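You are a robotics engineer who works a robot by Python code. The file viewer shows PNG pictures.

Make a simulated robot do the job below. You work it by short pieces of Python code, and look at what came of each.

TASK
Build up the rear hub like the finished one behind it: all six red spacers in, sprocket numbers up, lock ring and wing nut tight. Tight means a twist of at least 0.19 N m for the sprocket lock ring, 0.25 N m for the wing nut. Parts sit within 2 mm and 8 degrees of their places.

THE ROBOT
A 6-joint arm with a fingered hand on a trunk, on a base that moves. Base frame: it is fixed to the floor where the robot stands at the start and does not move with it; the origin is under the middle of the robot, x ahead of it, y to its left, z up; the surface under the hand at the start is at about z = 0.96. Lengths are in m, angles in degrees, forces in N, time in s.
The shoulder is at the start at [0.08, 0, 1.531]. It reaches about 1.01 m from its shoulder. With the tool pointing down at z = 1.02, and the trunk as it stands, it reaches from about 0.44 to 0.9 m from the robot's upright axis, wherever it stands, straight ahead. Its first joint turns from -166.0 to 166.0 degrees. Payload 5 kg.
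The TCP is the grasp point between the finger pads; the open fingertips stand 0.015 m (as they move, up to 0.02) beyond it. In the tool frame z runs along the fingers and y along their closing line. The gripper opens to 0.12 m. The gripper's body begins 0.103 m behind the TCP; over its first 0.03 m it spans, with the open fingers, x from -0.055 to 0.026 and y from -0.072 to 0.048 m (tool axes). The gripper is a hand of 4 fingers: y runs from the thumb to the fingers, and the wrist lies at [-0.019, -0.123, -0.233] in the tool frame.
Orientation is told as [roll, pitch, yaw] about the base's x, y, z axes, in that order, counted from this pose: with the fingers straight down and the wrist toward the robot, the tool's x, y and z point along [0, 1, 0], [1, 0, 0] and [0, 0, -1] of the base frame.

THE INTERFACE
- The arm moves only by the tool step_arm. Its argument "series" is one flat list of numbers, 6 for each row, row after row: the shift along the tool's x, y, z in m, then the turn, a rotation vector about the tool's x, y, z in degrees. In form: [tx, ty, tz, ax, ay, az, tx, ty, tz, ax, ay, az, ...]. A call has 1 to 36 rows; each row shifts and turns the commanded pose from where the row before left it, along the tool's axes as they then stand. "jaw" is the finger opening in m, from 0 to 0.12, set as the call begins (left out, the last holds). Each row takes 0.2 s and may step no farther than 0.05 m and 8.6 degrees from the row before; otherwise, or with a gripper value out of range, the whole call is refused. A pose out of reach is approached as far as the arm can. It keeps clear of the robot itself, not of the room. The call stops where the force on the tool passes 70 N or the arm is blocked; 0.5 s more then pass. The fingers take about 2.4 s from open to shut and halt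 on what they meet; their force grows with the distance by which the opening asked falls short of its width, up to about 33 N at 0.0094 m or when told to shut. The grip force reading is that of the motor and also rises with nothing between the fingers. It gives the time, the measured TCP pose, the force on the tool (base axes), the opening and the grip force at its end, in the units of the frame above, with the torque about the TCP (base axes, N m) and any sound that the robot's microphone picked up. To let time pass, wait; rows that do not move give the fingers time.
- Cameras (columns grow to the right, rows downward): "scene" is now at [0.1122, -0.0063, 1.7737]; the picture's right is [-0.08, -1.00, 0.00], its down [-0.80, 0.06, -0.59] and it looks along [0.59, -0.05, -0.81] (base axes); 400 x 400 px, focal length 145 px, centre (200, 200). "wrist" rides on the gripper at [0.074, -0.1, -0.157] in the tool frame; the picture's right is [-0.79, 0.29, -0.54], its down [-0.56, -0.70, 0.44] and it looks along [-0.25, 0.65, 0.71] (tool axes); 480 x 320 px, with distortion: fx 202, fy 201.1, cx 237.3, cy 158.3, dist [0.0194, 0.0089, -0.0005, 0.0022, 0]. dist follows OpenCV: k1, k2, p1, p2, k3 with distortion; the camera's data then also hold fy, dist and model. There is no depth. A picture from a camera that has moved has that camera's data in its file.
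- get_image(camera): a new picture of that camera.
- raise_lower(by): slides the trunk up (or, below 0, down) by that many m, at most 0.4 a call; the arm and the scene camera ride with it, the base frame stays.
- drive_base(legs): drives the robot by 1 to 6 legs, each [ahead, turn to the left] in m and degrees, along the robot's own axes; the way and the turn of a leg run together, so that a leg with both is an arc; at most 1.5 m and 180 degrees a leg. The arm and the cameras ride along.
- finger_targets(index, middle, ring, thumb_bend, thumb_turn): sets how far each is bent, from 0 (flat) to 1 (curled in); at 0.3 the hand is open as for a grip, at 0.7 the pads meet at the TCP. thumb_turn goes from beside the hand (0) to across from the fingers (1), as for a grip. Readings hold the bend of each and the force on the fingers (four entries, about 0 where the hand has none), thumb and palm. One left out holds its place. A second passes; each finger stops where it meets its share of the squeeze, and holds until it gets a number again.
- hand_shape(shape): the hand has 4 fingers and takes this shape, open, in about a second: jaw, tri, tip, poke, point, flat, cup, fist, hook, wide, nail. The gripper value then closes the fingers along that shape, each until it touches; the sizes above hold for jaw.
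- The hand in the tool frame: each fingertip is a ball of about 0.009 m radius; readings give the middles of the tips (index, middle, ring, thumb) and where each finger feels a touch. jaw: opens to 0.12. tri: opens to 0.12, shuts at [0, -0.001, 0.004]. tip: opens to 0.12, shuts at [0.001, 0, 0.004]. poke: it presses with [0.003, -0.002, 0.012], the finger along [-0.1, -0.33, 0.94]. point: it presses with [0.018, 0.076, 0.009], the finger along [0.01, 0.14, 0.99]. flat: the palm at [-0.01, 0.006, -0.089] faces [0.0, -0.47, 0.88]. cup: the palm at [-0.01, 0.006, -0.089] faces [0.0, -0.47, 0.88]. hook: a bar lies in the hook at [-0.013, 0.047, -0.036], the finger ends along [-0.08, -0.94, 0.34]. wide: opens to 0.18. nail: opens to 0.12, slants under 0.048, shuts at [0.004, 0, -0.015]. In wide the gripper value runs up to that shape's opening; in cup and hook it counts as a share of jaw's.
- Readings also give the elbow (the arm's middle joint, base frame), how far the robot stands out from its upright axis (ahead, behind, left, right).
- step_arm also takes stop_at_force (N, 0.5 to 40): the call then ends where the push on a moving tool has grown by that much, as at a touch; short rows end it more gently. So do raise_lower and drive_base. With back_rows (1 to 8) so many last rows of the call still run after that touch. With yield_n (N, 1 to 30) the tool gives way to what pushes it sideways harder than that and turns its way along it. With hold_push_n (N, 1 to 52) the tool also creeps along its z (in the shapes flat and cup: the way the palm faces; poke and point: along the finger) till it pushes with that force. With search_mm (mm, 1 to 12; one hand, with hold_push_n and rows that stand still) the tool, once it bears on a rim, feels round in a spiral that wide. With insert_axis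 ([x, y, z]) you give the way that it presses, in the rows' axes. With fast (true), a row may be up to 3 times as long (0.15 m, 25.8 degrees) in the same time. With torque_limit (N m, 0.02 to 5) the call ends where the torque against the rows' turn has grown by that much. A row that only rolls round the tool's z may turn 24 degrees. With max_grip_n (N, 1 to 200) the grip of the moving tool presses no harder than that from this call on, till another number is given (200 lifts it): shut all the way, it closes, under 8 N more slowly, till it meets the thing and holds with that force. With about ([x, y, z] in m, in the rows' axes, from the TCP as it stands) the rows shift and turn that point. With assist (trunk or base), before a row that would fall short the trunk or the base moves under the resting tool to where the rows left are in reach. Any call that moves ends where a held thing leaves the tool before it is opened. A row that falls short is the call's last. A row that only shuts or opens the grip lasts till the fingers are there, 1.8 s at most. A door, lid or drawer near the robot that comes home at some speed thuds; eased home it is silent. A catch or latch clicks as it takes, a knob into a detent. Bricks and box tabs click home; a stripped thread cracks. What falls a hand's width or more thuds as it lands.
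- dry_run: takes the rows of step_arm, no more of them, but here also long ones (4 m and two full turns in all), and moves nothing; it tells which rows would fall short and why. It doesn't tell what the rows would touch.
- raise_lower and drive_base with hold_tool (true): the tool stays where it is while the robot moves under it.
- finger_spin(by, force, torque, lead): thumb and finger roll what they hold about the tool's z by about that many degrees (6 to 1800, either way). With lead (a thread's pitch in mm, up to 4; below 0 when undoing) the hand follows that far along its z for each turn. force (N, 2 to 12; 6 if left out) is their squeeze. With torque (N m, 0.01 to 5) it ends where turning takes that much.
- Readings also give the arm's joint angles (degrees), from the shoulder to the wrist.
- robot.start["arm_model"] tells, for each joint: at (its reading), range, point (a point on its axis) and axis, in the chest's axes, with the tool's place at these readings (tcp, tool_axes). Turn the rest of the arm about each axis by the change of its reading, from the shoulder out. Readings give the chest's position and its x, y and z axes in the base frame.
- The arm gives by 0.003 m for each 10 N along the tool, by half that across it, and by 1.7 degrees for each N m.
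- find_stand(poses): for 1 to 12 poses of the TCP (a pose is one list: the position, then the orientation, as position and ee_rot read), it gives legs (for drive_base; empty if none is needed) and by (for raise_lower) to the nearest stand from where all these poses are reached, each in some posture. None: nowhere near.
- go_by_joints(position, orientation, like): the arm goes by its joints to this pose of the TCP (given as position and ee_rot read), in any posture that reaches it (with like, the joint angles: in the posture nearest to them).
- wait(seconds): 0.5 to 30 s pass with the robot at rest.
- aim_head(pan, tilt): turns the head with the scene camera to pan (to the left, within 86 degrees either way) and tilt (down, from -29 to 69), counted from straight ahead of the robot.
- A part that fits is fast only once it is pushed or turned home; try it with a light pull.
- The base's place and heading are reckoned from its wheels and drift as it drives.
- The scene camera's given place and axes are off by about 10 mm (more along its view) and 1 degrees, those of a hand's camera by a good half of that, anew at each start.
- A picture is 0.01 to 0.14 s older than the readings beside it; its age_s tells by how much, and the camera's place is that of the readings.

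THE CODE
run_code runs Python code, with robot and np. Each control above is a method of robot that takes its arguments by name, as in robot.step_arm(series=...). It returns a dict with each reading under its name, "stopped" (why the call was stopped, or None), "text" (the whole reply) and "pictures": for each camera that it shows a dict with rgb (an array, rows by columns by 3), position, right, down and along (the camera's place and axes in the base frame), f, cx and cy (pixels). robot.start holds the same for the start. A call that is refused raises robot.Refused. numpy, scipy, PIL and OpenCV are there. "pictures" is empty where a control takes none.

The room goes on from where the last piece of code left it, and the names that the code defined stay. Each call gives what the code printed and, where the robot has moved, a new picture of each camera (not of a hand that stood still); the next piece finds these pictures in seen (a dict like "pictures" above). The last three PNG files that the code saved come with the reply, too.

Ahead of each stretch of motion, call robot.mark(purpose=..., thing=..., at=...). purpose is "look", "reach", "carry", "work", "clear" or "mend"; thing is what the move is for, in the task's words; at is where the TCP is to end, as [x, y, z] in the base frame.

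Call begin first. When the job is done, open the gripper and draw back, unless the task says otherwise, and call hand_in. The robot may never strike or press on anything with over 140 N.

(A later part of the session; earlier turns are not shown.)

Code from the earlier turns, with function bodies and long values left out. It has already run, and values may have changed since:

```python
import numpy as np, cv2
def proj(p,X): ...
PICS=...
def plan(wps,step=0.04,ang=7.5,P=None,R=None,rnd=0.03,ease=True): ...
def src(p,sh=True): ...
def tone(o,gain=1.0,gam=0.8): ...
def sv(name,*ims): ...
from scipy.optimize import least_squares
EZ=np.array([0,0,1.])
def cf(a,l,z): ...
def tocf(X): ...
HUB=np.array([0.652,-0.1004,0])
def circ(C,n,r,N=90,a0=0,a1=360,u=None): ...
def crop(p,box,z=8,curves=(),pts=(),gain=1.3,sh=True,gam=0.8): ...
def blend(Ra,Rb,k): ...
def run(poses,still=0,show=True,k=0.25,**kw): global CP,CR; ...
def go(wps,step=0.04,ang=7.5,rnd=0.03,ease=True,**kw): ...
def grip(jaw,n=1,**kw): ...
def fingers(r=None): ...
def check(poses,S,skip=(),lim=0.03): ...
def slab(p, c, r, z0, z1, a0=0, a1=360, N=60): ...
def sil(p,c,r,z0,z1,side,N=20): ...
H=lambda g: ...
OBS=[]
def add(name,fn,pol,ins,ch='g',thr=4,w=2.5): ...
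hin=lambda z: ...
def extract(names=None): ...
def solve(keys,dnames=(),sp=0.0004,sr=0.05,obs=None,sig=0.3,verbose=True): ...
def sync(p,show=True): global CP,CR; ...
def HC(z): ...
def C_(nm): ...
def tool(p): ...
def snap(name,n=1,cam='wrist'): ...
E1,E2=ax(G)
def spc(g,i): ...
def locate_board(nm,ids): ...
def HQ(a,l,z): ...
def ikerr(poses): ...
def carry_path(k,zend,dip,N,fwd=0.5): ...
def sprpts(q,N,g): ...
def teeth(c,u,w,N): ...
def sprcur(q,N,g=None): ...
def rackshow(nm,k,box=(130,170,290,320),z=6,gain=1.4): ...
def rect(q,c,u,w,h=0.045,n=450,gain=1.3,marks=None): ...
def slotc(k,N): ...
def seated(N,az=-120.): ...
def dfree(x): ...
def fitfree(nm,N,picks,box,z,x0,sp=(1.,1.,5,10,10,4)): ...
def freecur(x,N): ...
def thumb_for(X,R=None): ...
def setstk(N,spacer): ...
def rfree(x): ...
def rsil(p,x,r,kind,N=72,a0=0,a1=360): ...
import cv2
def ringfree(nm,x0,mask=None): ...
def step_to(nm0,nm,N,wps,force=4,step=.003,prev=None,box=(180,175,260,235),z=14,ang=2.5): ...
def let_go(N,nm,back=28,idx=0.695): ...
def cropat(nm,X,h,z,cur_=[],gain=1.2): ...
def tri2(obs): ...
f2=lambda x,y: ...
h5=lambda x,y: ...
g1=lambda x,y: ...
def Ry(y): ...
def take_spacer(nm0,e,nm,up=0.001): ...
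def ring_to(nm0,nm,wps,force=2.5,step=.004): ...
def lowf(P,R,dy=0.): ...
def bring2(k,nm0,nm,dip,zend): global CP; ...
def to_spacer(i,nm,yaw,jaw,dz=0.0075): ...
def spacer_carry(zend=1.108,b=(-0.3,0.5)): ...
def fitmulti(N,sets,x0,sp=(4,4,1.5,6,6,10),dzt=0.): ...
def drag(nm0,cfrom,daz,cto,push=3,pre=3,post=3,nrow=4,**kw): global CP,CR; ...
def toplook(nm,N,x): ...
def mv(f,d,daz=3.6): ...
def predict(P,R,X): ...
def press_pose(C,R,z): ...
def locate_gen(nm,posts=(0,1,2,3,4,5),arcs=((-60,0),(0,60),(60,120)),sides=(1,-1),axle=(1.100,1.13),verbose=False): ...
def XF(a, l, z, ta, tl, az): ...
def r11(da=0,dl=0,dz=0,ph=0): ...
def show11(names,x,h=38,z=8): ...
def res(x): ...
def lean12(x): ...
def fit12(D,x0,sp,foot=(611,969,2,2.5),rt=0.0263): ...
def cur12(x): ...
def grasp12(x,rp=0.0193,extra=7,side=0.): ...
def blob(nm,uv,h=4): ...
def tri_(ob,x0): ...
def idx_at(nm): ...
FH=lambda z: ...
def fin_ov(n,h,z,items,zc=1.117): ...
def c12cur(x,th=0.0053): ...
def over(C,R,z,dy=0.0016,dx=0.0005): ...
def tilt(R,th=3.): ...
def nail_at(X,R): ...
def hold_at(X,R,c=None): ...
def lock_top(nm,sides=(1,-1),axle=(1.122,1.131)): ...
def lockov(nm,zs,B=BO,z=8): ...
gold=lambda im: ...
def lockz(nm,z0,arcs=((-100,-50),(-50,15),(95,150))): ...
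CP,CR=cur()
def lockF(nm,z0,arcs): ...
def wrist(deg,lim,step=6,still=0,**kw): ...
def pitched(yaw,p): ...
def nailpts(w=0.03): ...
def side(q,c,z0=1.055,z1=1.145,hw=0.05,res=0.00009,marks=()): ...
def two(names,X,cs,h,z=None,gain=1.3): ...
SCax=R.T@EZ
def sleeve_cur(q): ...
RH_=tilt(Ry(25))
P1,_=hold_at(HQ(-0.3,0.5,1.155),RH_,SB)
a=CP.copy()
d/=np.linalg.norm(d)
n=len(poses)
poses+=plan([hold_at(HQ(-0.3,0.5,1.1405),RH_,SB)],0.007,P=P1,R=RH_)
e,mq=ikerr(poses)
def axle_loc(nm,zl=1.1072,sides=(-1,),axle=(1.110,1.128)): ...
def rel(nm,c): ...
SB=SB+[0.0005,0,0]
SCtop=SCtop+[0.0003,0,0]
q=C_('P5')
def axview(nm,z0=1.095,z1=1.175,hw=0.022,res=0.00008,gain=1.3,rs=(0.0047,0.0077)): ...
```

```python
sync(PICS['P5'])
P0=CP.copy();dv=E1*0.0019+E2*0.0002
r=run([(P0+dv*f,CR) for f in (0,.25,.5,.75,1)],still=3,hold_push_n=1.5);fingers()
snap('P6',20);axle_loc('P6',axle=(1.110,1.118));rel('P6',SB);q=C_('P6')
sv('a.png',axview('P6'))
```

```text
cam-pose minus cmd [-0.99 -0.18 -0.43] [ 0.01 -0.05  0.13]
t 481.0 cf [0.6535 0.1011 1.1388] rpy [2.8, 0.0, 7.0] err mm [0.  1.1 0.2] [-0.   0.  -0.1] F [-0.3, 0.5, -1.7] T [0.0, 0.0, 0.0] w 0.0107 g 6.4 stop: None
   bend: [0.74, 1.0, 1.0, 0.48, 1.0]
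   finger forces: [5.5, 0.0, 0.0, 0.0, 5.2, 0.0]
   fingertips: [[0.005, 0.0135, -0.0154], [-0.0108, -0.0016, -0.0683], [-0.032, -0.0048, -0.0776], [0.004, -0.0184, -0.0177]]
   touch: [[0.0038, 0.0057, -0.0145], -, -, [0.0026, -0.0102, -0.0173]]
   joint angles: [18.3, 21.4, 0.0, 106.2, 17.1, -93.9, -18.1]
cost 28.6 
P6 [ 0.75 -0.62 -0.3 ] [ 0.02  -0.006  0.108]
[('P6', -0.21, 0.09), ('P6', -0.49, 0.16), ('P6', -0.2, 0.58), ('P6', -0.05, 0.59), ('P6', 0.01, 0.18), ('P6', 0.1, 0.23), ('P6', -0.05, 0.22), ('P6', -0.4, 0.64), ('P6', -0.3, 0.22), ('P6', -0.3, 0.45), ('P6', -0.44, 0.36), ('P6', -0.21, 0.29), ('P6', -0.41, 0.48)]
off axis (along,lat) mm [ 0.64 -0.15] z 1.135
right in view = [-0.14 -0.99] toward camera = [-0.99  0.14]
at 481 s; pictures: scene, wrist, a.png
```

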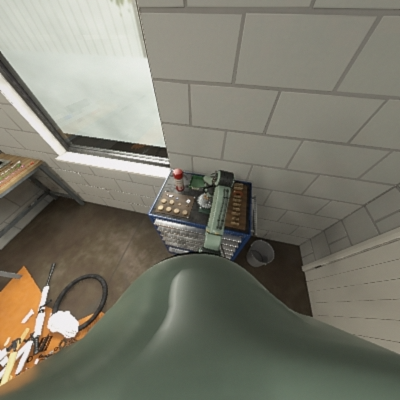

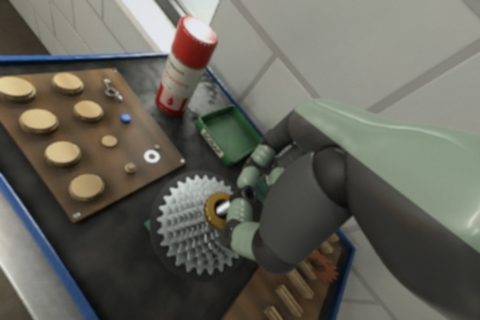

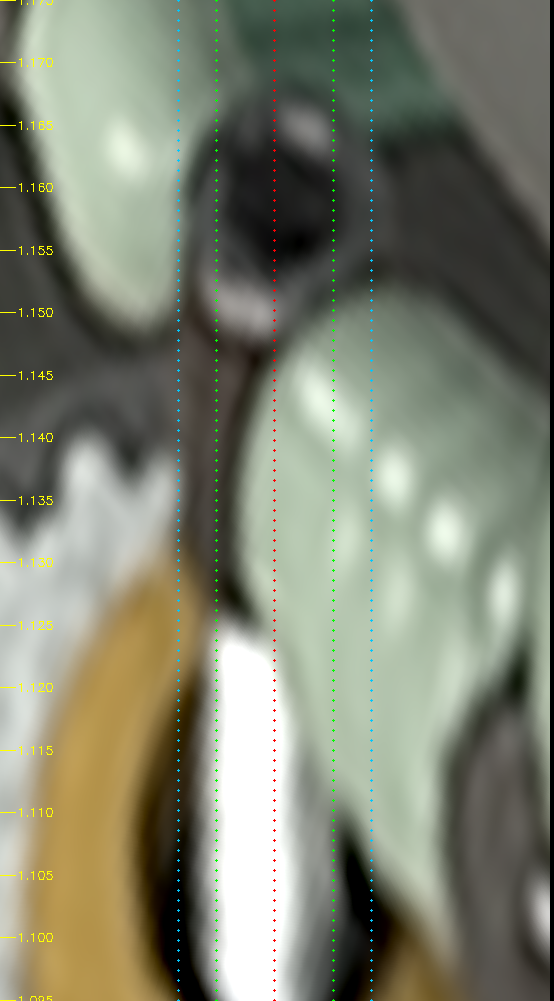

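```python
sync(PICS['P6'])
P0=CP.copy()
r=go([(P0-EZ*0.006,CR),(P0-EZ*0.0315+E2*0.0004,CR)],step=0.003,rnd=0.001,stop_at_force=2.5);fingers()
snap('P7',20);axle_loc('P7',sides=(1,-1),axle=(1.128,1.133)) if not r['stopped'] else axle_loc('P7',sides=());rel('P7',SB);q=C_('P7')
sv('a.png',axview('P7',z0=1.085,z1=1.16))
```

```text
cam-pose minus cmd [-0.81 -0.95 -2.39] [ 0.02 -0.01  0.15]
t 483.7 cf [0.6528 0.1012 1.1052] rpy [2.8, 0.0, 7.0] err mm [0.1 0.9 0.3] [-0.   0.  -0.1] F [0.6, 1.1, 0.0] T [-0.03, 0.0, 0.0] w 0.0101 g 7.1 stop: None
   bend: [0.74, 1.0, 1.0, 0.48, 1.0]
   finger forces: [5.9, 0.0, 0.1, 0.0, 6.0, 0.1]
   fingertips: [[0.005, 0.0135, -0.0154], [-0.0108, -0.0016, -0.0683], [-0.032, -0.0048, -0.0776], [0.0027, -0.0184, -0.0162]]
   touch: [[0.0029, 0.0055, -0.0131], -, -, [0.0021, -0.0095, -0.016]]
   joint angles: [18.2, 19.2, 0.0, 103.6, 17.0, -89.3, -19.4]
cost 36.7 
P7 [-0.15 -0.66 -1.42] [-0.03   0.039  0.048]
[('P7', 0.49, 0.09), ('P7', -0.21, 0.07), ('P7', -0.59, 0.21), ('P7', 0.05, 0.56), ('P7', -0.06, 0.54), ('P7', 0.16, 0.7), ('P7', 0.3, 0.18), ('P7', -0.76, 0.8), ('P7', -0.25, 0.5), ('P7', -0.3, 0.31), ('P7', -0.3, 0.31), ('P7', -0.6, 0.32), ('P7', -0.3, 0.23), ('P7', -0.3, 0.33)]
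off axis (along,lat) mm [-0.09  0.56] z 1.104
right in view = [-0.15 -0.99] toward camera = [-0.99  0.15]
at 484 s; pictures: scene, wrist, a.png
```

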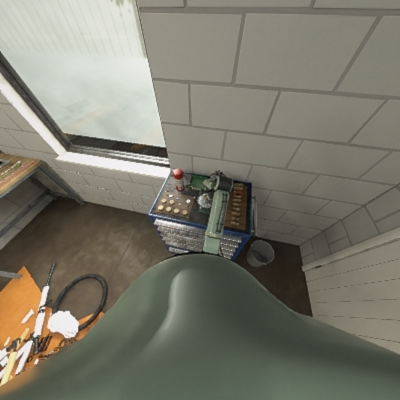

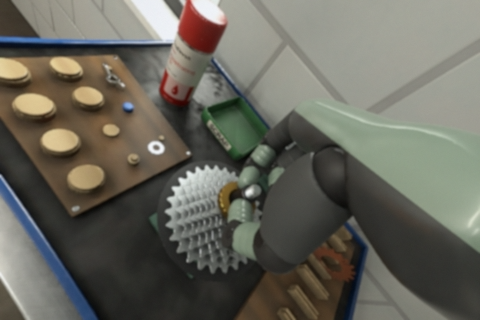

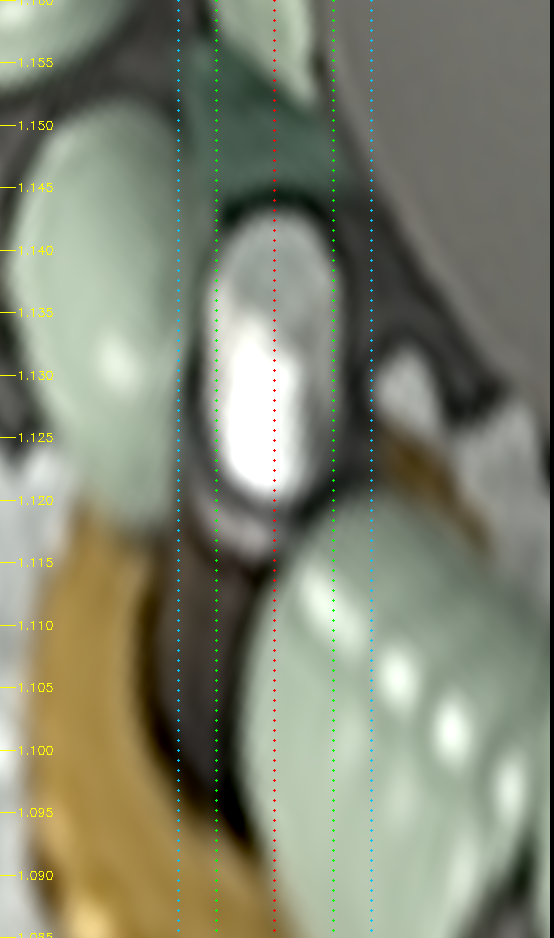

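```python
sync(PICS['P7'])
robot.mark(purpose='clear',thing='sleeve',at=list(HC(1.148)))
r=grip(0.035,n=1)
r=run(plan([(np.r_[CP[:2],1.149],CR)],0.022,P=CP,R=CR,ease=False));fingers()
snap('P8',16);axle_loc('P8',axle=(1.120,1.13));q=C_('P8')
c_=proj(q,HC(1.115));Bx=(int(c_[0])-28,int(c_[1])-26,int(c_[0])+28,int(c_[1])+26)
sv('a.png',np.hstack([crop(q,Bx,11,gain=1.5),crop(q,Bx,11,[circ(HC(1.1145),EZ,.0077,40),circ(HC(1.107),EZ,.0112,40)],gain=1.5)]))
```

```text
cam-pose minus cmd [-0.62  0.31  0.41] [-0.02 -0.04  0.04]
t 485.2 cf [0.6531 0.1011 1.1055] rpy [2.8, 0.0, 7.0] err mm [0.9 0.1 0.1] [ 0.   0.1 -0.1] F [-0.8, -0.3, 0.1] T [0.0, 0.0, -0.01] w 0.0349 g 0.1 stop: None
t 486.0 cf [0.6521 0.1014 1.1507] rpy [2.8, -0.1, 7.0] err mm [0.1 0.7 1.7] [ 0.  -0.  -0.1] F [-0.5, 0.6, 0.8] T [-0.01, 0.02, -0.03] w 0.0353 g 0.1 stop: None
   bend: [0.7, 0.93, 0.95, 0.48, 1.0]
   finger forces: [0.0, 0.0, 0.1, 0.0, 0.0, 0.0]
   fingertips: [[0.0032, 0.0265, -0.0144], [-0.0124, -0.0038, -0.055], [-0.0331, -0.0081, -0.0659], [0.0025, -0.028, -0.0157]]
   joint angles: [18.1, 22.2, 0.0, 107.4, 17.0, -95.6, -17.4]
cost 27.0 
P8 [ 0.51  0.26 -1.  ] [-0.025  0.039  0.095]
[('P8', -0.45, 0.11), ('P8', -0.45, 0.18), ('P8', -0.2, 0.46), ('P8', -0.0, 0.45), ('P8', 0.0, 0.16), ('P8', -0.0, 0.18), ('P8', 0.05, 0.22), ('P8', -0.35, 0.58), ('P8', -0.3, 0.31), ('P8', -0.3, 0.25), ('P8', -0.5, 0.41), ('P8', -0.2, 0.43), ('P8', -0.35, 0.37)]
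at 486 s; pictures: scene, wrist, a.png
```

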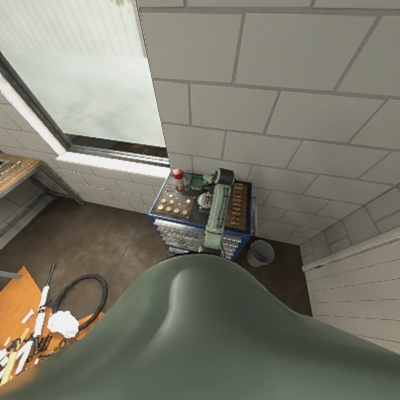

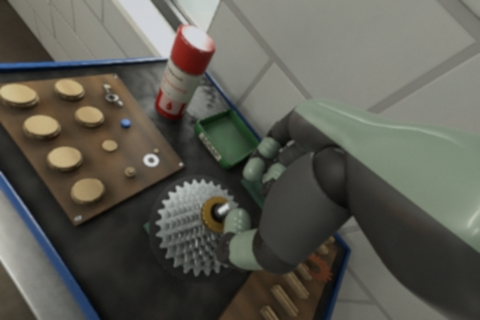

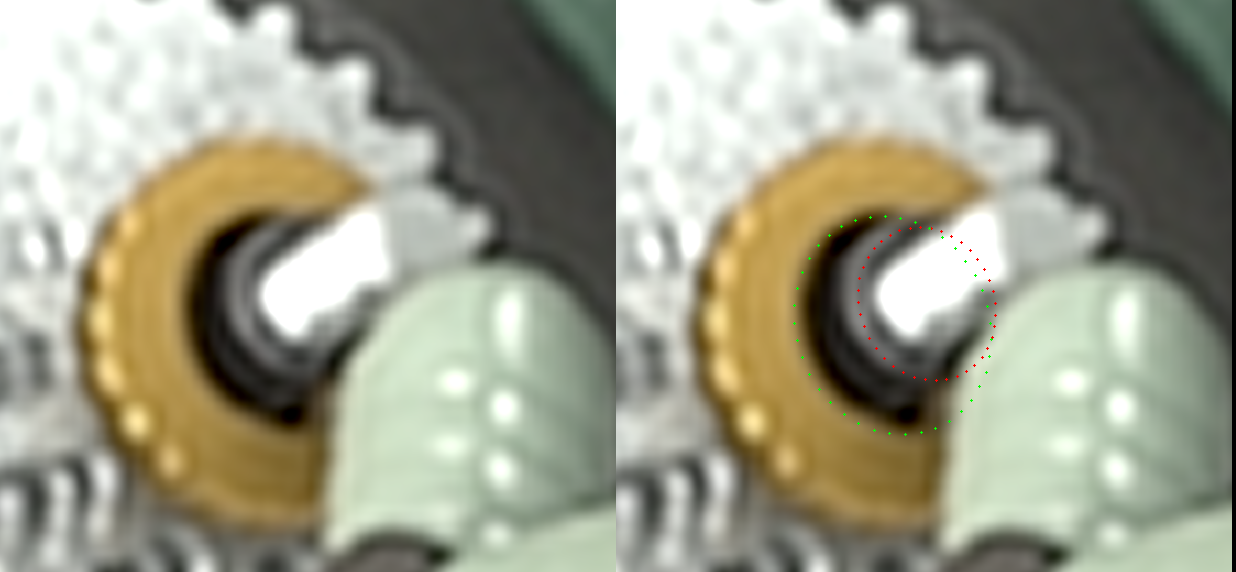

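```python
sync(PICS['P8'])
WS=cf(0.6861,0.2426,0.9683)
NP=np.array([0.0030,0.0003,-0.0105]);NB=np.array([0.0030,0.0003,-0.0045])  # pinch point and tip bottom
RW=Ry(-30);Tw=np.r_[WS[:2],0.9665]-RW@NB
poses=plan([(np.r_[(Tw*.7+CP*.3)[:2],1.135],Ry(-12)),(Tw+EZ*0.09,RW),(Tw+EZ*0.014,RW)],0.035,8,P=CP,R=CR,rnd=0.03)
check(poses+[(Tw,RW)],nailpts(0.035),skip=('board','table'));e,mq=ikerr(poses);print(e,mq)
if e<0.5 and mq<114.3:
    robot.mark(purpose='reach',thing='washer',at=list(Tw))
    r=run(poses);fingers()
    snap('Q1',14);locate_board('Q1',range(6));q=C_('Q1')
    sv('a.png',cropat('Q1',WS,36,14,[circ(WS,EZ,.0125,50),circ(WS,EZ,.0054,30)],gain=1.1))
```

```text
cam-pose minus cmd [ 0.11  0.65 -0.26] [-0.04 -0.05  0.04]
rows 12 near: {'hub': (0.026, 0), 'stack': (0.023, 11)} ik err 0.0 q end [-10.  26.   0.  68. -32. -75.  61.] max dq [ 4.  1.  0.  7.  8.  5. 10.]
6.137426907719837e-13 94.08933482793367
t 488.7 cf [0.6844 0.2398 0.9772] rpy [0.2, 0.3, -47.7] err mm [ 0.  -0.3  1.2] [0.4 0.1 0.1] F [-0.2, -0.1, -0.4] T [-0.02, 0.01, 0.02] w 0.0353 g 0.1 stop: None
   bend: [0.7, 0.93, 0.95, 0.48, 1.0]
   finger forces: [0.0, 0.0, 0.0, 0.0, 0.0, 0.0]
   fingertips: [[0.0032, 0.0265, -0.0144], [-0.0124, -0.0038, -0.055], [-0.0331, -0.0081, -0.0659], [0.0025, -0.028, -0.0157]]
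   joint angles: [-9.9, 26.1, 0.0, 70.5, -31.2, -76.8, 59.6]
Q1 pose corr [-0.4   0.06 -1.84] [ 0.03 -0.01 -0.08]
at 489 s; pictures: scene, wrist, a.png
```

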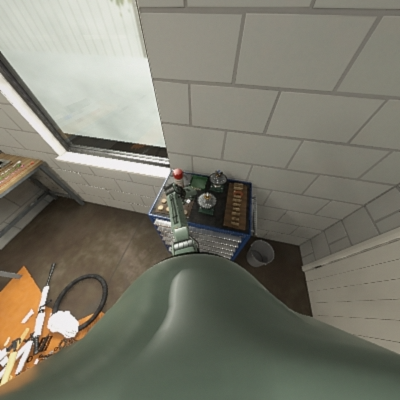

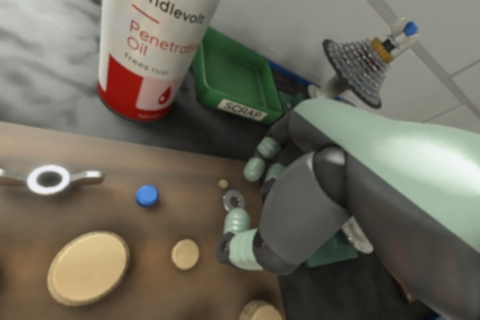

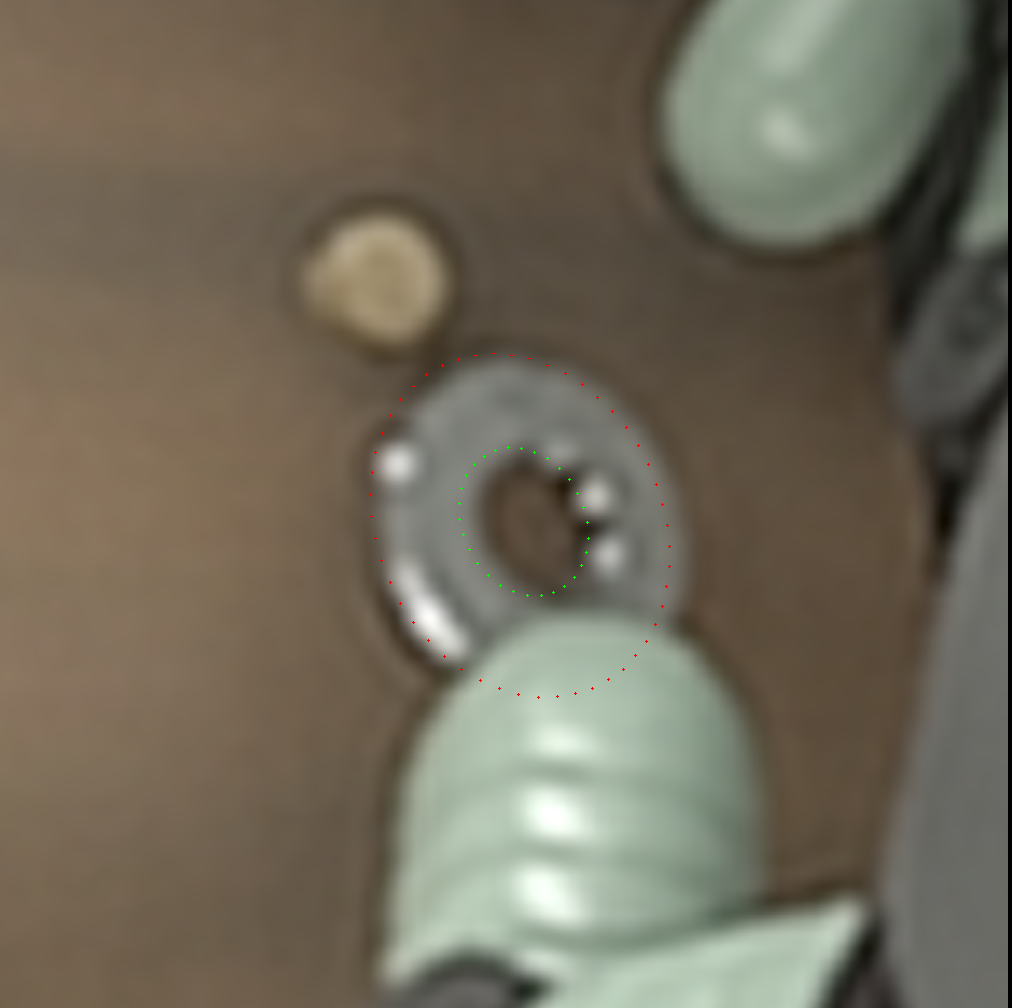

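```python
def backp(nm,uv,z):
    o=least_squares(lambda x:proj(C_(nm),np.r_[x,z])-uv,cf(.68,.3,0)[:2],x_scale=.001);return np.r_[o.x,z]
c_=proj(q,WS);W1=backp('Q1',c_+np.array([15.5,1.5])/14,0.9683);print(tocf(W1))
sync(PICS['Q1'])
Tw=np.r_[W1[:2],0.9665]-RW@NB
r=go([(Tw+EZ*0.004,RW)],step=0.005)
r=go([(CP-EZ*0.008,CR)],step=0.002,ease=False,stop_at_force=2);fingers()
snap('Q2',14);locate_board('Q2',range(6));q=C_('Q2');P,R=tool(q);print('washer in tool',(R.T@(W1-P)*1000).round(2))
sv('a.png',cropat('Q2',W1,36,14,[circ(W1,EZ,.0125,50),circ(W1,EZ,.0054,30)],gain=1.1))
```

```text
[0.686  0.2413 0.9683]
cam-pose minus cmd [-1.53 -0.82 -2.06] [ 0.2  -0.04 -0.07]
t 489.7 cf [0.6855 0.2398 0.9687] rpy [-0.2, -0.2, -47.7] err mm [1.5 0.5 2.7] [-0.3  0.   0.1] F [-0.3, -0.5, 0.3] T [0.03, -0.02, 0.0] w 0.0353 g 0.1 stop: None
t 491.4 cf [0.6853 0.2393 0.9626] rpy [-0.1, -0.2, -47.7] err mm [ 0.7 -0.   3.9] [-0.1 -0.1  0.1] F [0.0, 1.3, 0.1] T [0.02, -0.04, 0.03] w 0.0351 g 0.0 stop: stopped in row 5: the force on the tool changed by as much as was asked; the commanded pose now lies on the row's line, as far along as the tool got
   bend: [0.7, 0.93, 0.95, 0.48, 1.0]
   finger forces: [0.8, 0.0, 0.0, 0.0, 0.0, 0.0]
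   fingertips: [[0.0033, 0.0272, -0.0153], [-0.0124, -0.0038, -0.055], [-0.0331, -0.0081, -0.0659], [0.0025, -0.028, -0.0157]]
   touch: [[0.0078, 0.0215, -0.0047], -, -, -]
   joint angles: [-10.1, 26.5, 0.0, 67.5, -32.1, -74.7, 61.1]
Q2 pose corr [-0.02  0.84 -1.61] [ 0.06 -0.02  0.06]
washer in tool [ 0.69  0.77 -5.96]
at 491 s; pictures: scene, wrist, a.png
```

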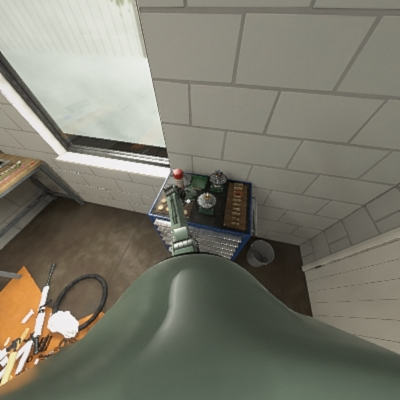

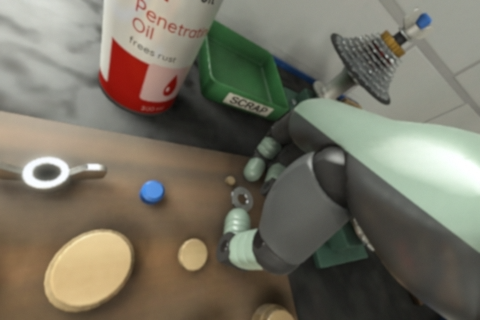

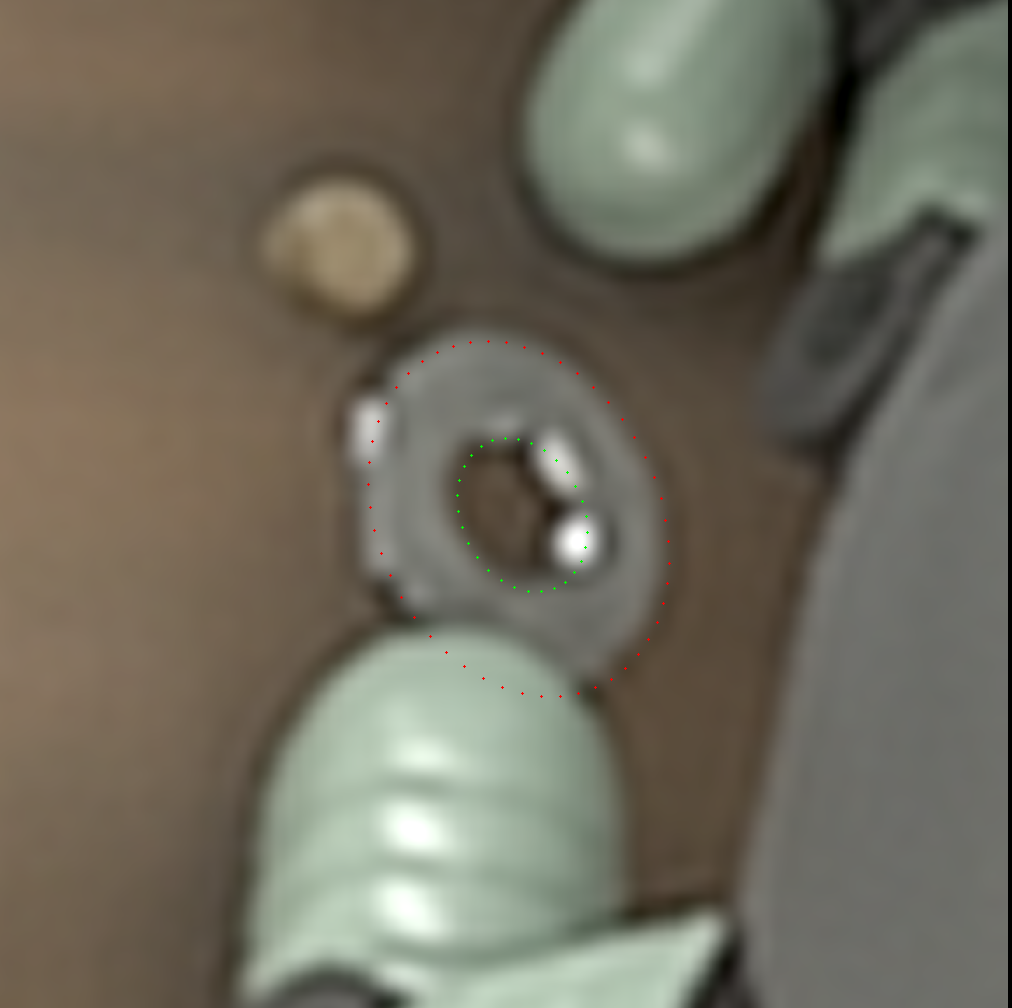

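```python
sync(PICS['Q2'])
dv=CR@np.array([-0.0021,0.0009,0])
r=run([(CP+dv+EZ*0.001,CR)],still=5,hold_push_n=3);fingers()
r=grip(0.0,n=7,max_grip_n=5,hold_push_n=3);fingers()
snap('Q3',10);q=C_('Q3')
sv('a.png',crop(q,(212,165,272,225),15,gain=1.1))
```

```text
cam-pose minus cmd [ 0.32  1.78 -0.26] [0.01 0.07 0.07]
t 492.8 cf [0.6857 0.2379 0.9615] rpy [-0.1, -0.3, -47.7] err mm [ 0.6 -1.1 -1.8] [-0.1 -0.1 -0.1] F [-0.2, 1.2, 2.1] T [0.03, -0.06, 0.0] w 0.035 g 0.0 stop: None
   bend: [0.7, 0.93, 0.95, 0.48, 1.0]
   finger forces: [2.8, 0.0, 0.0, 0.0, 0.2, 0.0]
   fingertips: [[0.0037, 0.0258, -0.0159], [-0.0124, -0.0038, -0.055], [-0.0331, -0.0081, -0.0659], [0.0022, -0.0265, -0.0161]]
   touch: [[0.0085, 0.0211, -0.0055], -, -, -]
   joint angles: [-9.9, 26.2, 0.0, 67.7, -32.1, -74.4, 60.9]
t 495.1 cf [0.6858 0.2378 0.9616] rpy [-0.1, -0.2, -47.7] err mm [ 0.1 -0.2  0.1] [0.1 0.1 0. ] F [0.1, -0.1, 3.3] T [0.05, -0.03, 0.01] w 0.018 g 4.5 stop: None
   bend: [0.73, 0.99, 1.0, 0.48, 1.0]
   finger forces: [7.7, 0.0, 0.1, 0.0, 4.8, 0.1]
   fingertips: [[0.004, 0.0174, -0.015], [-0.0106, -0.0038, -0.067], [-0.033, -0.0073, -0.0764], [0.0029, -0.0215, -0.0161]]
   touch: [[0.0058, 0.0113, -0.0067], -, -, [0.0026, -0.0143, -0.0067]]
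   joint angles: [-9.9, 26.3, 0.0, 67.7, -32.0, -74.5, 60.9]
at 495 s; pictures: scene, wrist, a.png
```

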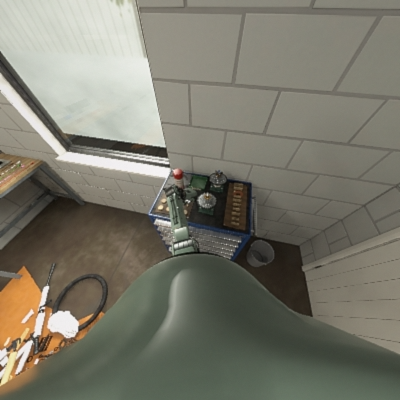

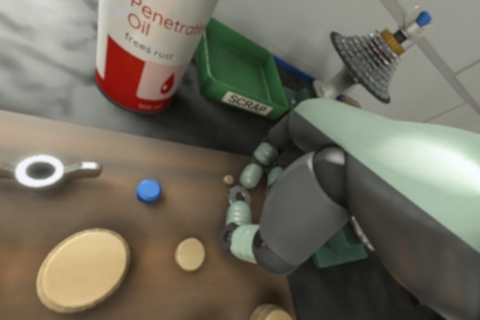

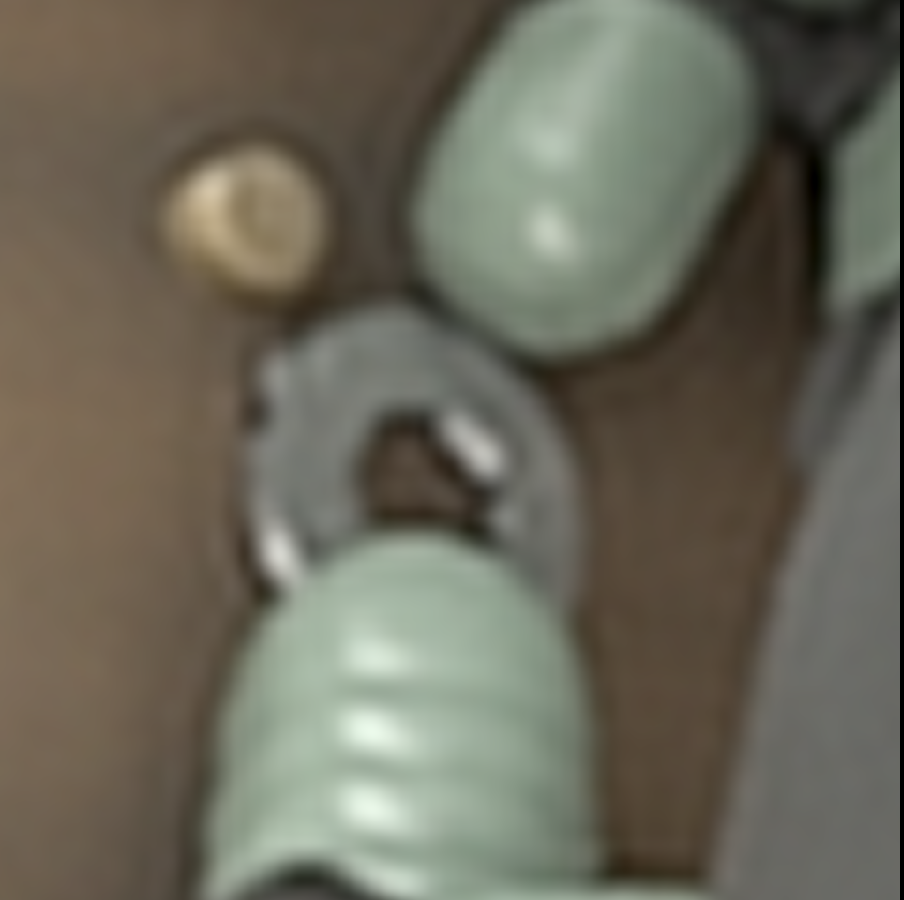

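```python
locate_board('Q3',range(6));sync(PICS['Q3'])
robot.mark(purpose='carry',thing='washer',at=list(HC(1.11)))
r=run(plan([(CP+EZ*0.032,CR)],0.008,P=CP,R=CR,ease=False));fingers()
snap('Q4',16);locate_board('Q4',range(6));q=C_('Q4');P,R=tool(q)
WC=np.array([0.0035,0.0,-0.0062]);WAX=np.array([0,0,-1.])
def washer_cur(q):
    P,R=tool(q);t=P+R@WC;ax=R@WAX;return [circ(t,ax,.0125,50),circ(t,ax,.0054,30)]
BW=(217,172,262,217)
sv('a.png',np.hstack([crop(q,BW,13,washer_cur(q),gain=1.2),crop(C_('Q3'),BW,13,washer_cur(C_('Q3')),gain=1.2)]))
```

```text
Q3 pose corr [-0.42  0.58 -1.67] [ 0.05 -0.    0.04]
cam-pose minus cmd [-0.94  1.14 -0.18] [ 0.09 -0.01  0.03]
t 496.6 cf [0.6864 0.2389 0.9921] rpy [-0.1, -0.1, -47.7] err mm [ 1.8 -0.2 -1.3] [-0.   0.1 -0. ] F [-0.2, -0.3, 0.3] T [-0.01, 0.0, -0.02] w 0.0169 g 2.7 stop: None
   bend: [0.73, 0.98, 0.99, 0.48, 1.0]
   finger forces: [3.0, 0.0, 0.0, 0.0, 3.0, 0.0]
   fingertips: [[0.0035, 0.0174, -0.0142], [-0.011, -0.0044, -0.0641], [-0.033, -0.006, -0.0732], [0.0029, -0.0215, -0.0161]]
   touch: [[0.0025, 0.0121, -0.006], -, -, [0.0033, -0.0149, -0.0064]]
   joint angles: [-9.9, 26.3, 0.0, 72.8, -31.4, -78.9, 58.1]
Q4 pose corr [ 0.43  0.66 -0.75] [ 0.04 -0.02  0.06]
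at 497 s; pictures: scene, wrist, a.png
```

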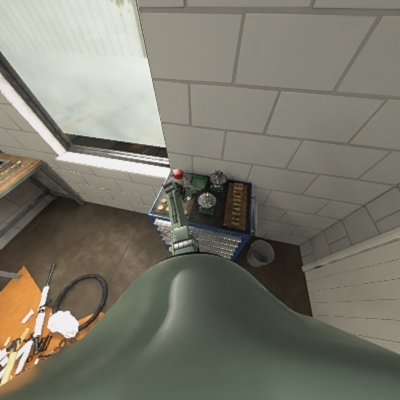

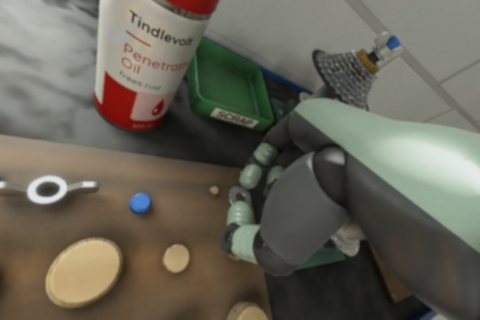

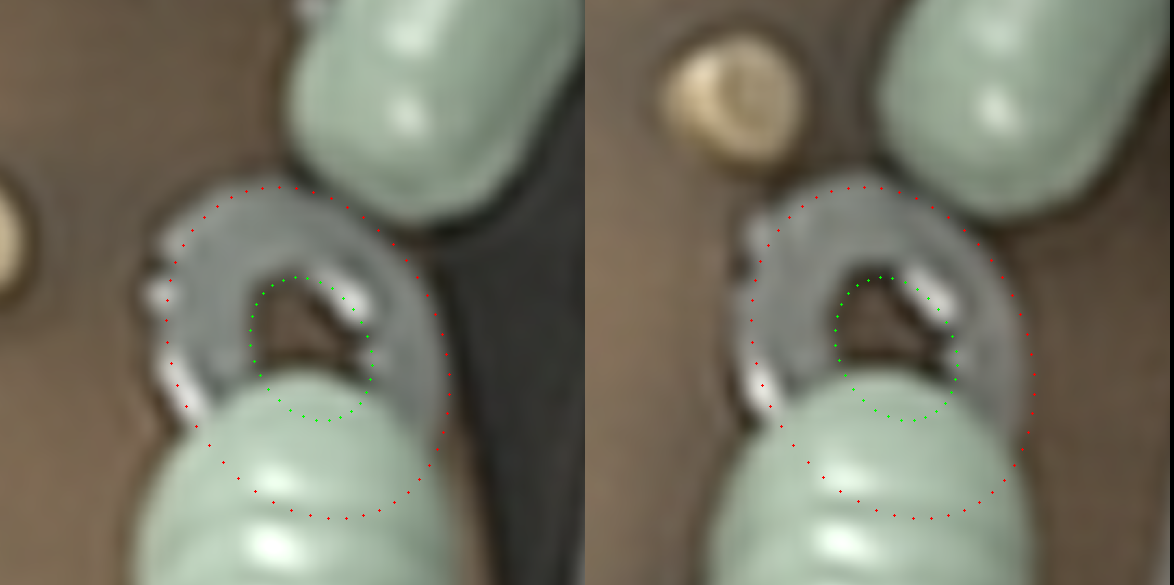

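```python
q3=C_('Q3');P3,R3=tool(q3);uvw=proj(q3,P3+R3@WC)+np.array([-0.4,-1.0]);WC=R3.T@(backp('Q3',uvw,0.9683)-P3);print(WC)
sync(PICS['Q4'])
RH_=Ry(25)
P1,_=hold_at(HQ(-0.9,0.9,1.156),RH_,WC);a=CP.copy();d=(P1-a)*[1,1,0];d/=np.linalg.norm(d)
poses=plan([(a+EZ*0.105+d*0.012,blend(CR,RH_,0.3)),(P1-d*0.06+EZ*0.004,blend(CR,RH_,0.85)),(P1,RH_)],0.028,7,P=a,R=CR,rnd=0.025)
n=len(poses)
poses+=plan([hold_at(HQ(-0.9,0.9,1.1420),RH_,WC)],0.007,P=P1,R=RH_)
check(poses[:n],nailpts(0.02),skip=('board','table'));e,mq=ikerr(poses);print(e,mq)
if e<0.5 and mq<114.3:
    r=run(poses);fingers()
    snap('Q5',20);axle_loc('Q5',axle=(1.116,1.122));rel('Q5',WC);q=C_('Q5')
    sv('a.png',crop(q,(200,175,262,225),17,washer_cur(q)+[circ(HC(1.1368),EZ,.0045,30),circ(HC(1.107),EZ,.0195,60)],gain=1.1))
    sv('b.png',axview('Q5',z0=1.10,z1=1.165,rs=(0.0047,0.0125)))
```

```text
[ 0.0046  0.0003 -0.0069]
cam-pose minus cmd [-0.35  0.28 -0.85] [-0.05  0.01 -0.06]
rows 12 near: {'hub': (0.026, 11), 'stack': (0.025, 0)} ik err 0.0 q end [ 17.  22.   0. 108.  14. -95. -19.] max dq [4. 1. 0. 5. 6. 2. 9.]
2.5333942021279698e-12 95.20360155687725
t 500.1 cf [0.6532 0.0991 1.1357] rpy [-0.2, -0.1, 7.1] err mm [ 1.2 -1.2  0.6] [-0.2 -0.1 -0.1] F [-0.1, 0.3, -0.5] T [0.01, -0.01, -0.03] w 0.0165 g 3.2 stop: None
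   bend: [0.73, 0.97, 0.99, 0.48, 1.0]
   finger forces: [3.6, 0.0, 0.0, 0.1, 3.6, 0.0]
   fingertips: [[0.0048, 0.0165, -0.0149], [-0.0108, -0.0037, -0.0638], [-0.033, -0.006, -0.0732], [0.0015, -0.0216, -0.0165]]
   touch: [[0.0031, 0.0099, -0.0067], -, -, [0.0033, -0.0146, -0.0059]]
   joint angles: [17.2, 20.8, 0.0, 107.0, 14.3, -93.0, -19.2]
cost 31.6 
Q5 [-0.19 -0.72 -0.68] [-0.015  0.044  0.051]
[('Q5', -0.5, 0.05), ('Q5', -0.6, 0.17), ('Q5', -0.15, 0.58), ('Q5', -0.0, 0.36), ('Q5', -0.05, 0.11), ('Q5', -0.1, 0.26), ('Q5', 0.05, 0.55), ('Q5', -0.45, 0.6), ('Q5', -0.4, 0.45), ('Q5', -0.3, 0.4), ('Q5', -0.55, 0.39), ('Q5', -0.3, 0.27), ('Q5', -0.4, 0.43)]
off axis (along,lat) mm [ 1.08 -0.93] z 1.1414
right in view = [-0.18 -0.98] toward camera = [-0.98  0.18]
at 500 s; pictures: scene, wrist, a.png, b.png
```

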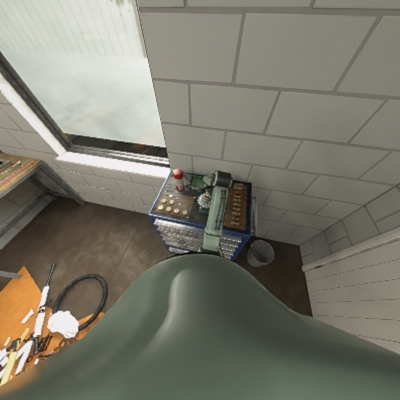

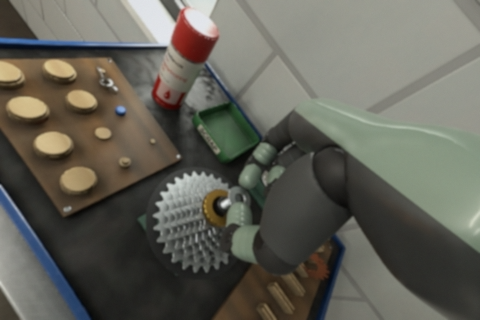

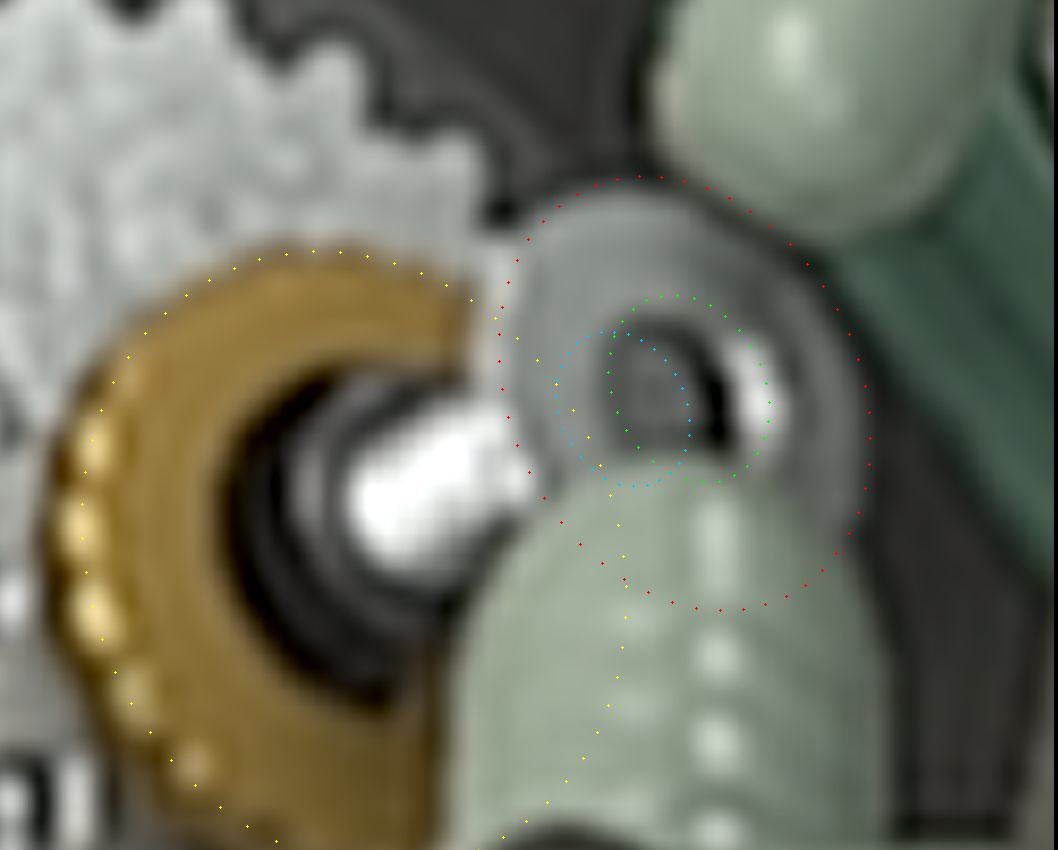

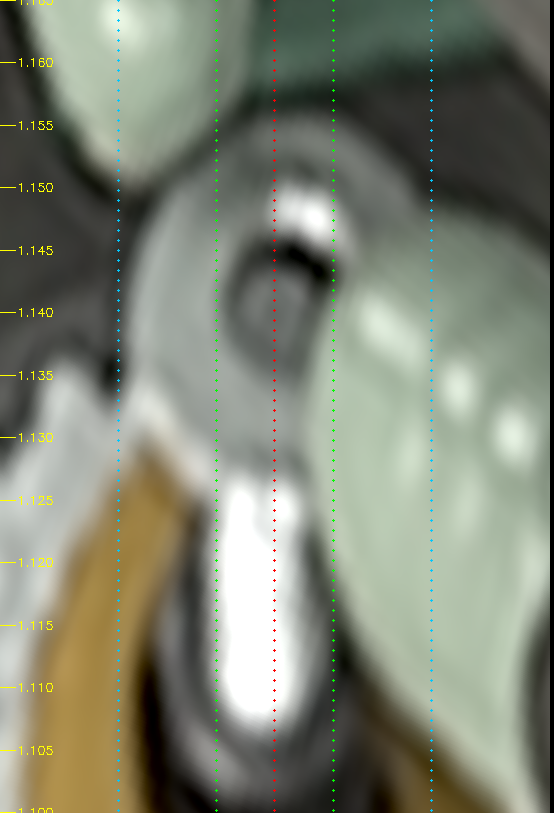

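```python
WC=np.array([0.0047,-0.0008,-0.0069]);rel('Q5',WC)
sync(PICS['Q5'])
r=go([hold_at(HQ(0.1,0.5,1.1402),RH_,WC),hold_at(HQ(0.1,0.4,1.132),RH_,WC)],step=0.0011,rnd=0.0004,ease=False,stop_at_force=1.2);fingers()
snap('Q6',20);axle_loc('Q6',sides=());rel('Q6',WC);q=C_('Q6')
sv('a.png',crop(q,(204,173,266,223),17,washer_cur(q)+[circ(HC(1.1368),EZ,.0045,30),circ(HC(1.107),EZ,.0195,60)],gain=1.1))
```

```text
off axis (along,lat) mm [ 0.07 -1.25] z 1.1414
cam-pose minus cmd [ 1.04 -2.07 -0.73] [-0.12 -0.04 -0.02]
t 501.8 cf [0.6535 0.1    1.131 ] rpy [-0.2, -0.1, 7.1] err mm [-0.1  0.3  5.9] [-0.2 -0.1 -0.1] F [-0.4, 0.2, -0.2] T [0.02, 0.02, 0.02] w 0.0166 g 3.0 stop: stopped in row 6: the force on the tool changed by as much as was asked; the commanded pose now lies on the row's line, as far along as the tool got
   bend: [0.73, 0.97, 0.99, 0.48, 1.0]
   finger forces: [3.7, 0.0, 0.1, 0.0, 3.5, 0.0]
   fingertips: [[0.0048, 0.0165, -0.0149], [-0.0108, -0.0037, -0.0638], [-0.033, -0.006, -0.0732], [0.0015, -0.0216, -0.0165]]
   touch: [[0.0029, 0.0103, -0.0067], -, -, [0.0032, -0.0149, -0.0066]]
   joint angles: [16.9, 20.4, 0.0, 106.7, 14.1, -92.3, -19.1]
cost 28.8 
Q6 [-0.55 -0.3  -0.51] [0.012 0.062 0.112]
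[('Q6', -0.39, 0.16), ('Q6', -0.14, 0.62), ('Q6', 0.01, 0.57), ('Q6', 0.2, 0.14), ('Q6', 0.1, 0.15), ('Q6', 0.0, 0.63), ('Q6', -0.48, 0.52), ('Q6', -0.39, 0.3), ('Q6', -0.31, 0.44), ('Q6', -0.52, 0.48), ('Q6', -0.25, 0.36), ('Q6', -0.36, 0.39)]
off axis (along,lat) mm [-0.22  0.54] z 1.1367
at 502 s; pictures: scene, wrist, a.png
```

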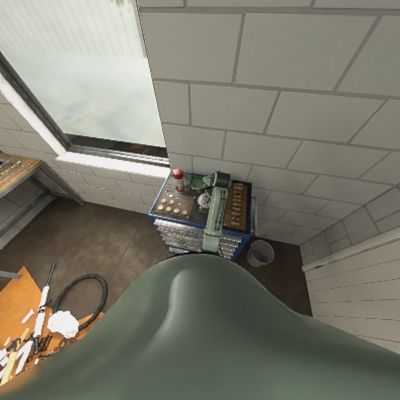

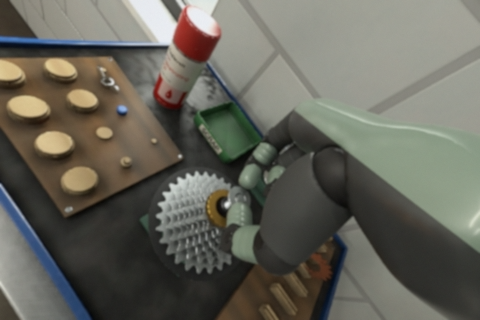

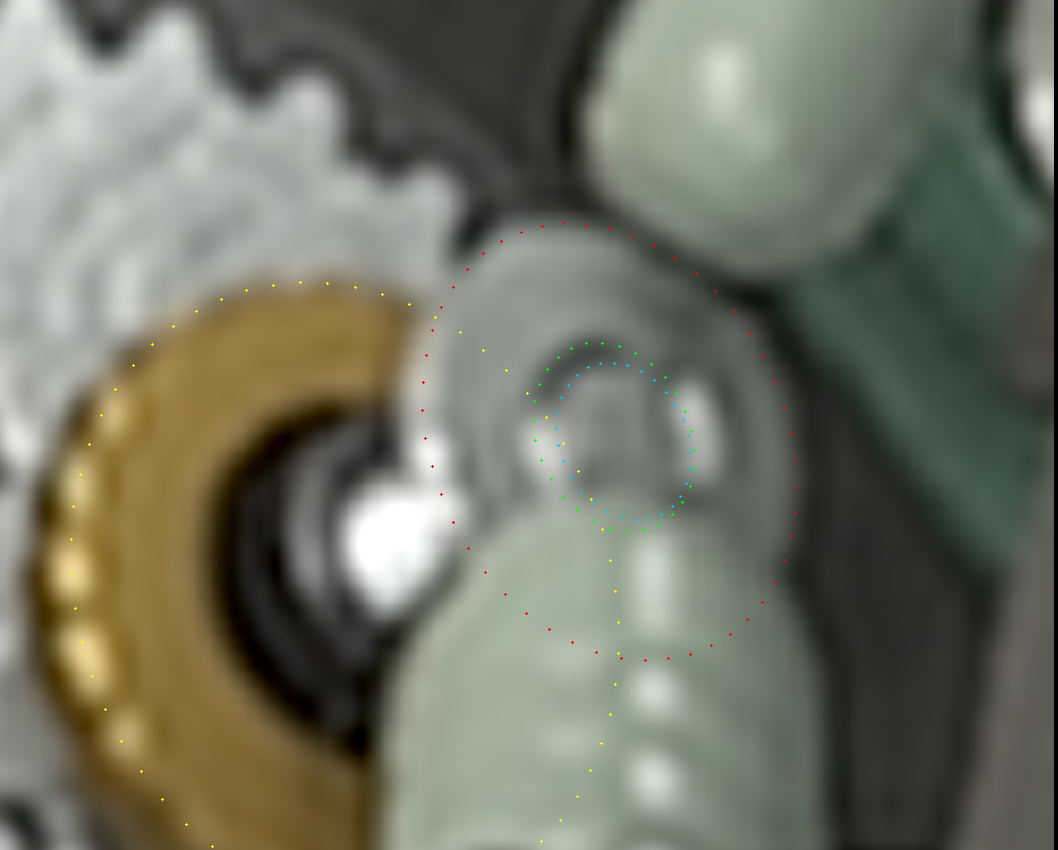

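```python
sync(PICS['Q6'])
P0=CP+E1*0.0002-E2*0.0006
r=go([(P0-EZ*0.002,CR),(P0-EZ*0.0200,CR)],step=0.002,rnd=0.0005,ease=False,stop_at_force=1.8);fingers()
snap('Q7',20);axle_loc('Q7',sides=(1,-1),axle=(1.126,1.133)) if not r['stopped'] else axle_loc('Q7',sides=());rel('Q7',WC);q=C_('Q7')
sv('a.png',crop(q,(210,168,272,218),17,washer_cur(q)+[circ(HC(1.1368),EZ,.0045,30),circ(HC(1.107),EZ,.0195,60)],gain=1.1))
```

```text
cam-pose minus cmd [-0.15 -0.06 -1.24] [0.16 0.05 0.05]
t 504.6 cf [0.6507 0.1005 1.1162] rpy [-0.2, -0.1, 7.1] err mm [-2.4  2.   6.4] [-0.2 -0.  -0.1] F [-0.6, -0.3, 0.0] T [0.0, -0.04, 0.02] w 0.0178 g 3.7 stop: stopped in row 11: the force on the tool changed by as much as was asked; the commanded pose now lies on the row's line, as far along as the tool got
   bend: [0.73, 0.97, 0.99, 0.48, 1.0]
   finger forces: [3.1, 0.0, 0.0, 0.1, 3.2, 0.0]
   fingertips: [[0.0037, 0.0171, -0.0138], [-0.0108, -0.0037, -0.0638], [-0.0332, -0.0068, -0.0722], [0.0033, -0.0202, -0.0173]]
   touch: [[0.0024, 0.0108, -0.0068], -, -, [0.0028, -0.0137, -0.0067]]
   joint angles: [17.0, 19.2, 0.0, 105.6, 14.2, -90.1, -19.7]
cost 32.2 
Q7 [ 0.12 -1.08 -1.57] [0.002 0.017 0.074]
[('Q7', -0.4, 0.17), ('Q7', -0.05, 0.61), ('Q7', -0.16, 0.74), ('Q7', 0.01, 0.2), ('Q7', 0.2, 0.2), ('Q7', 0.28, 0.66), ('Q7', -0.35, 0.63), ('Q7', -0.29, 0.42), ('Q7', -0.31, 0.4), ('Q7', -0.61, 0.43), ('Q7', -0.21, 0.35), ('Q7', -0.35, 0.35)]
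off axis (along,lat) mm [-1.63 -0.  ] z 1.1217
at 505 s; pictures: scene, wrist, a.png
```

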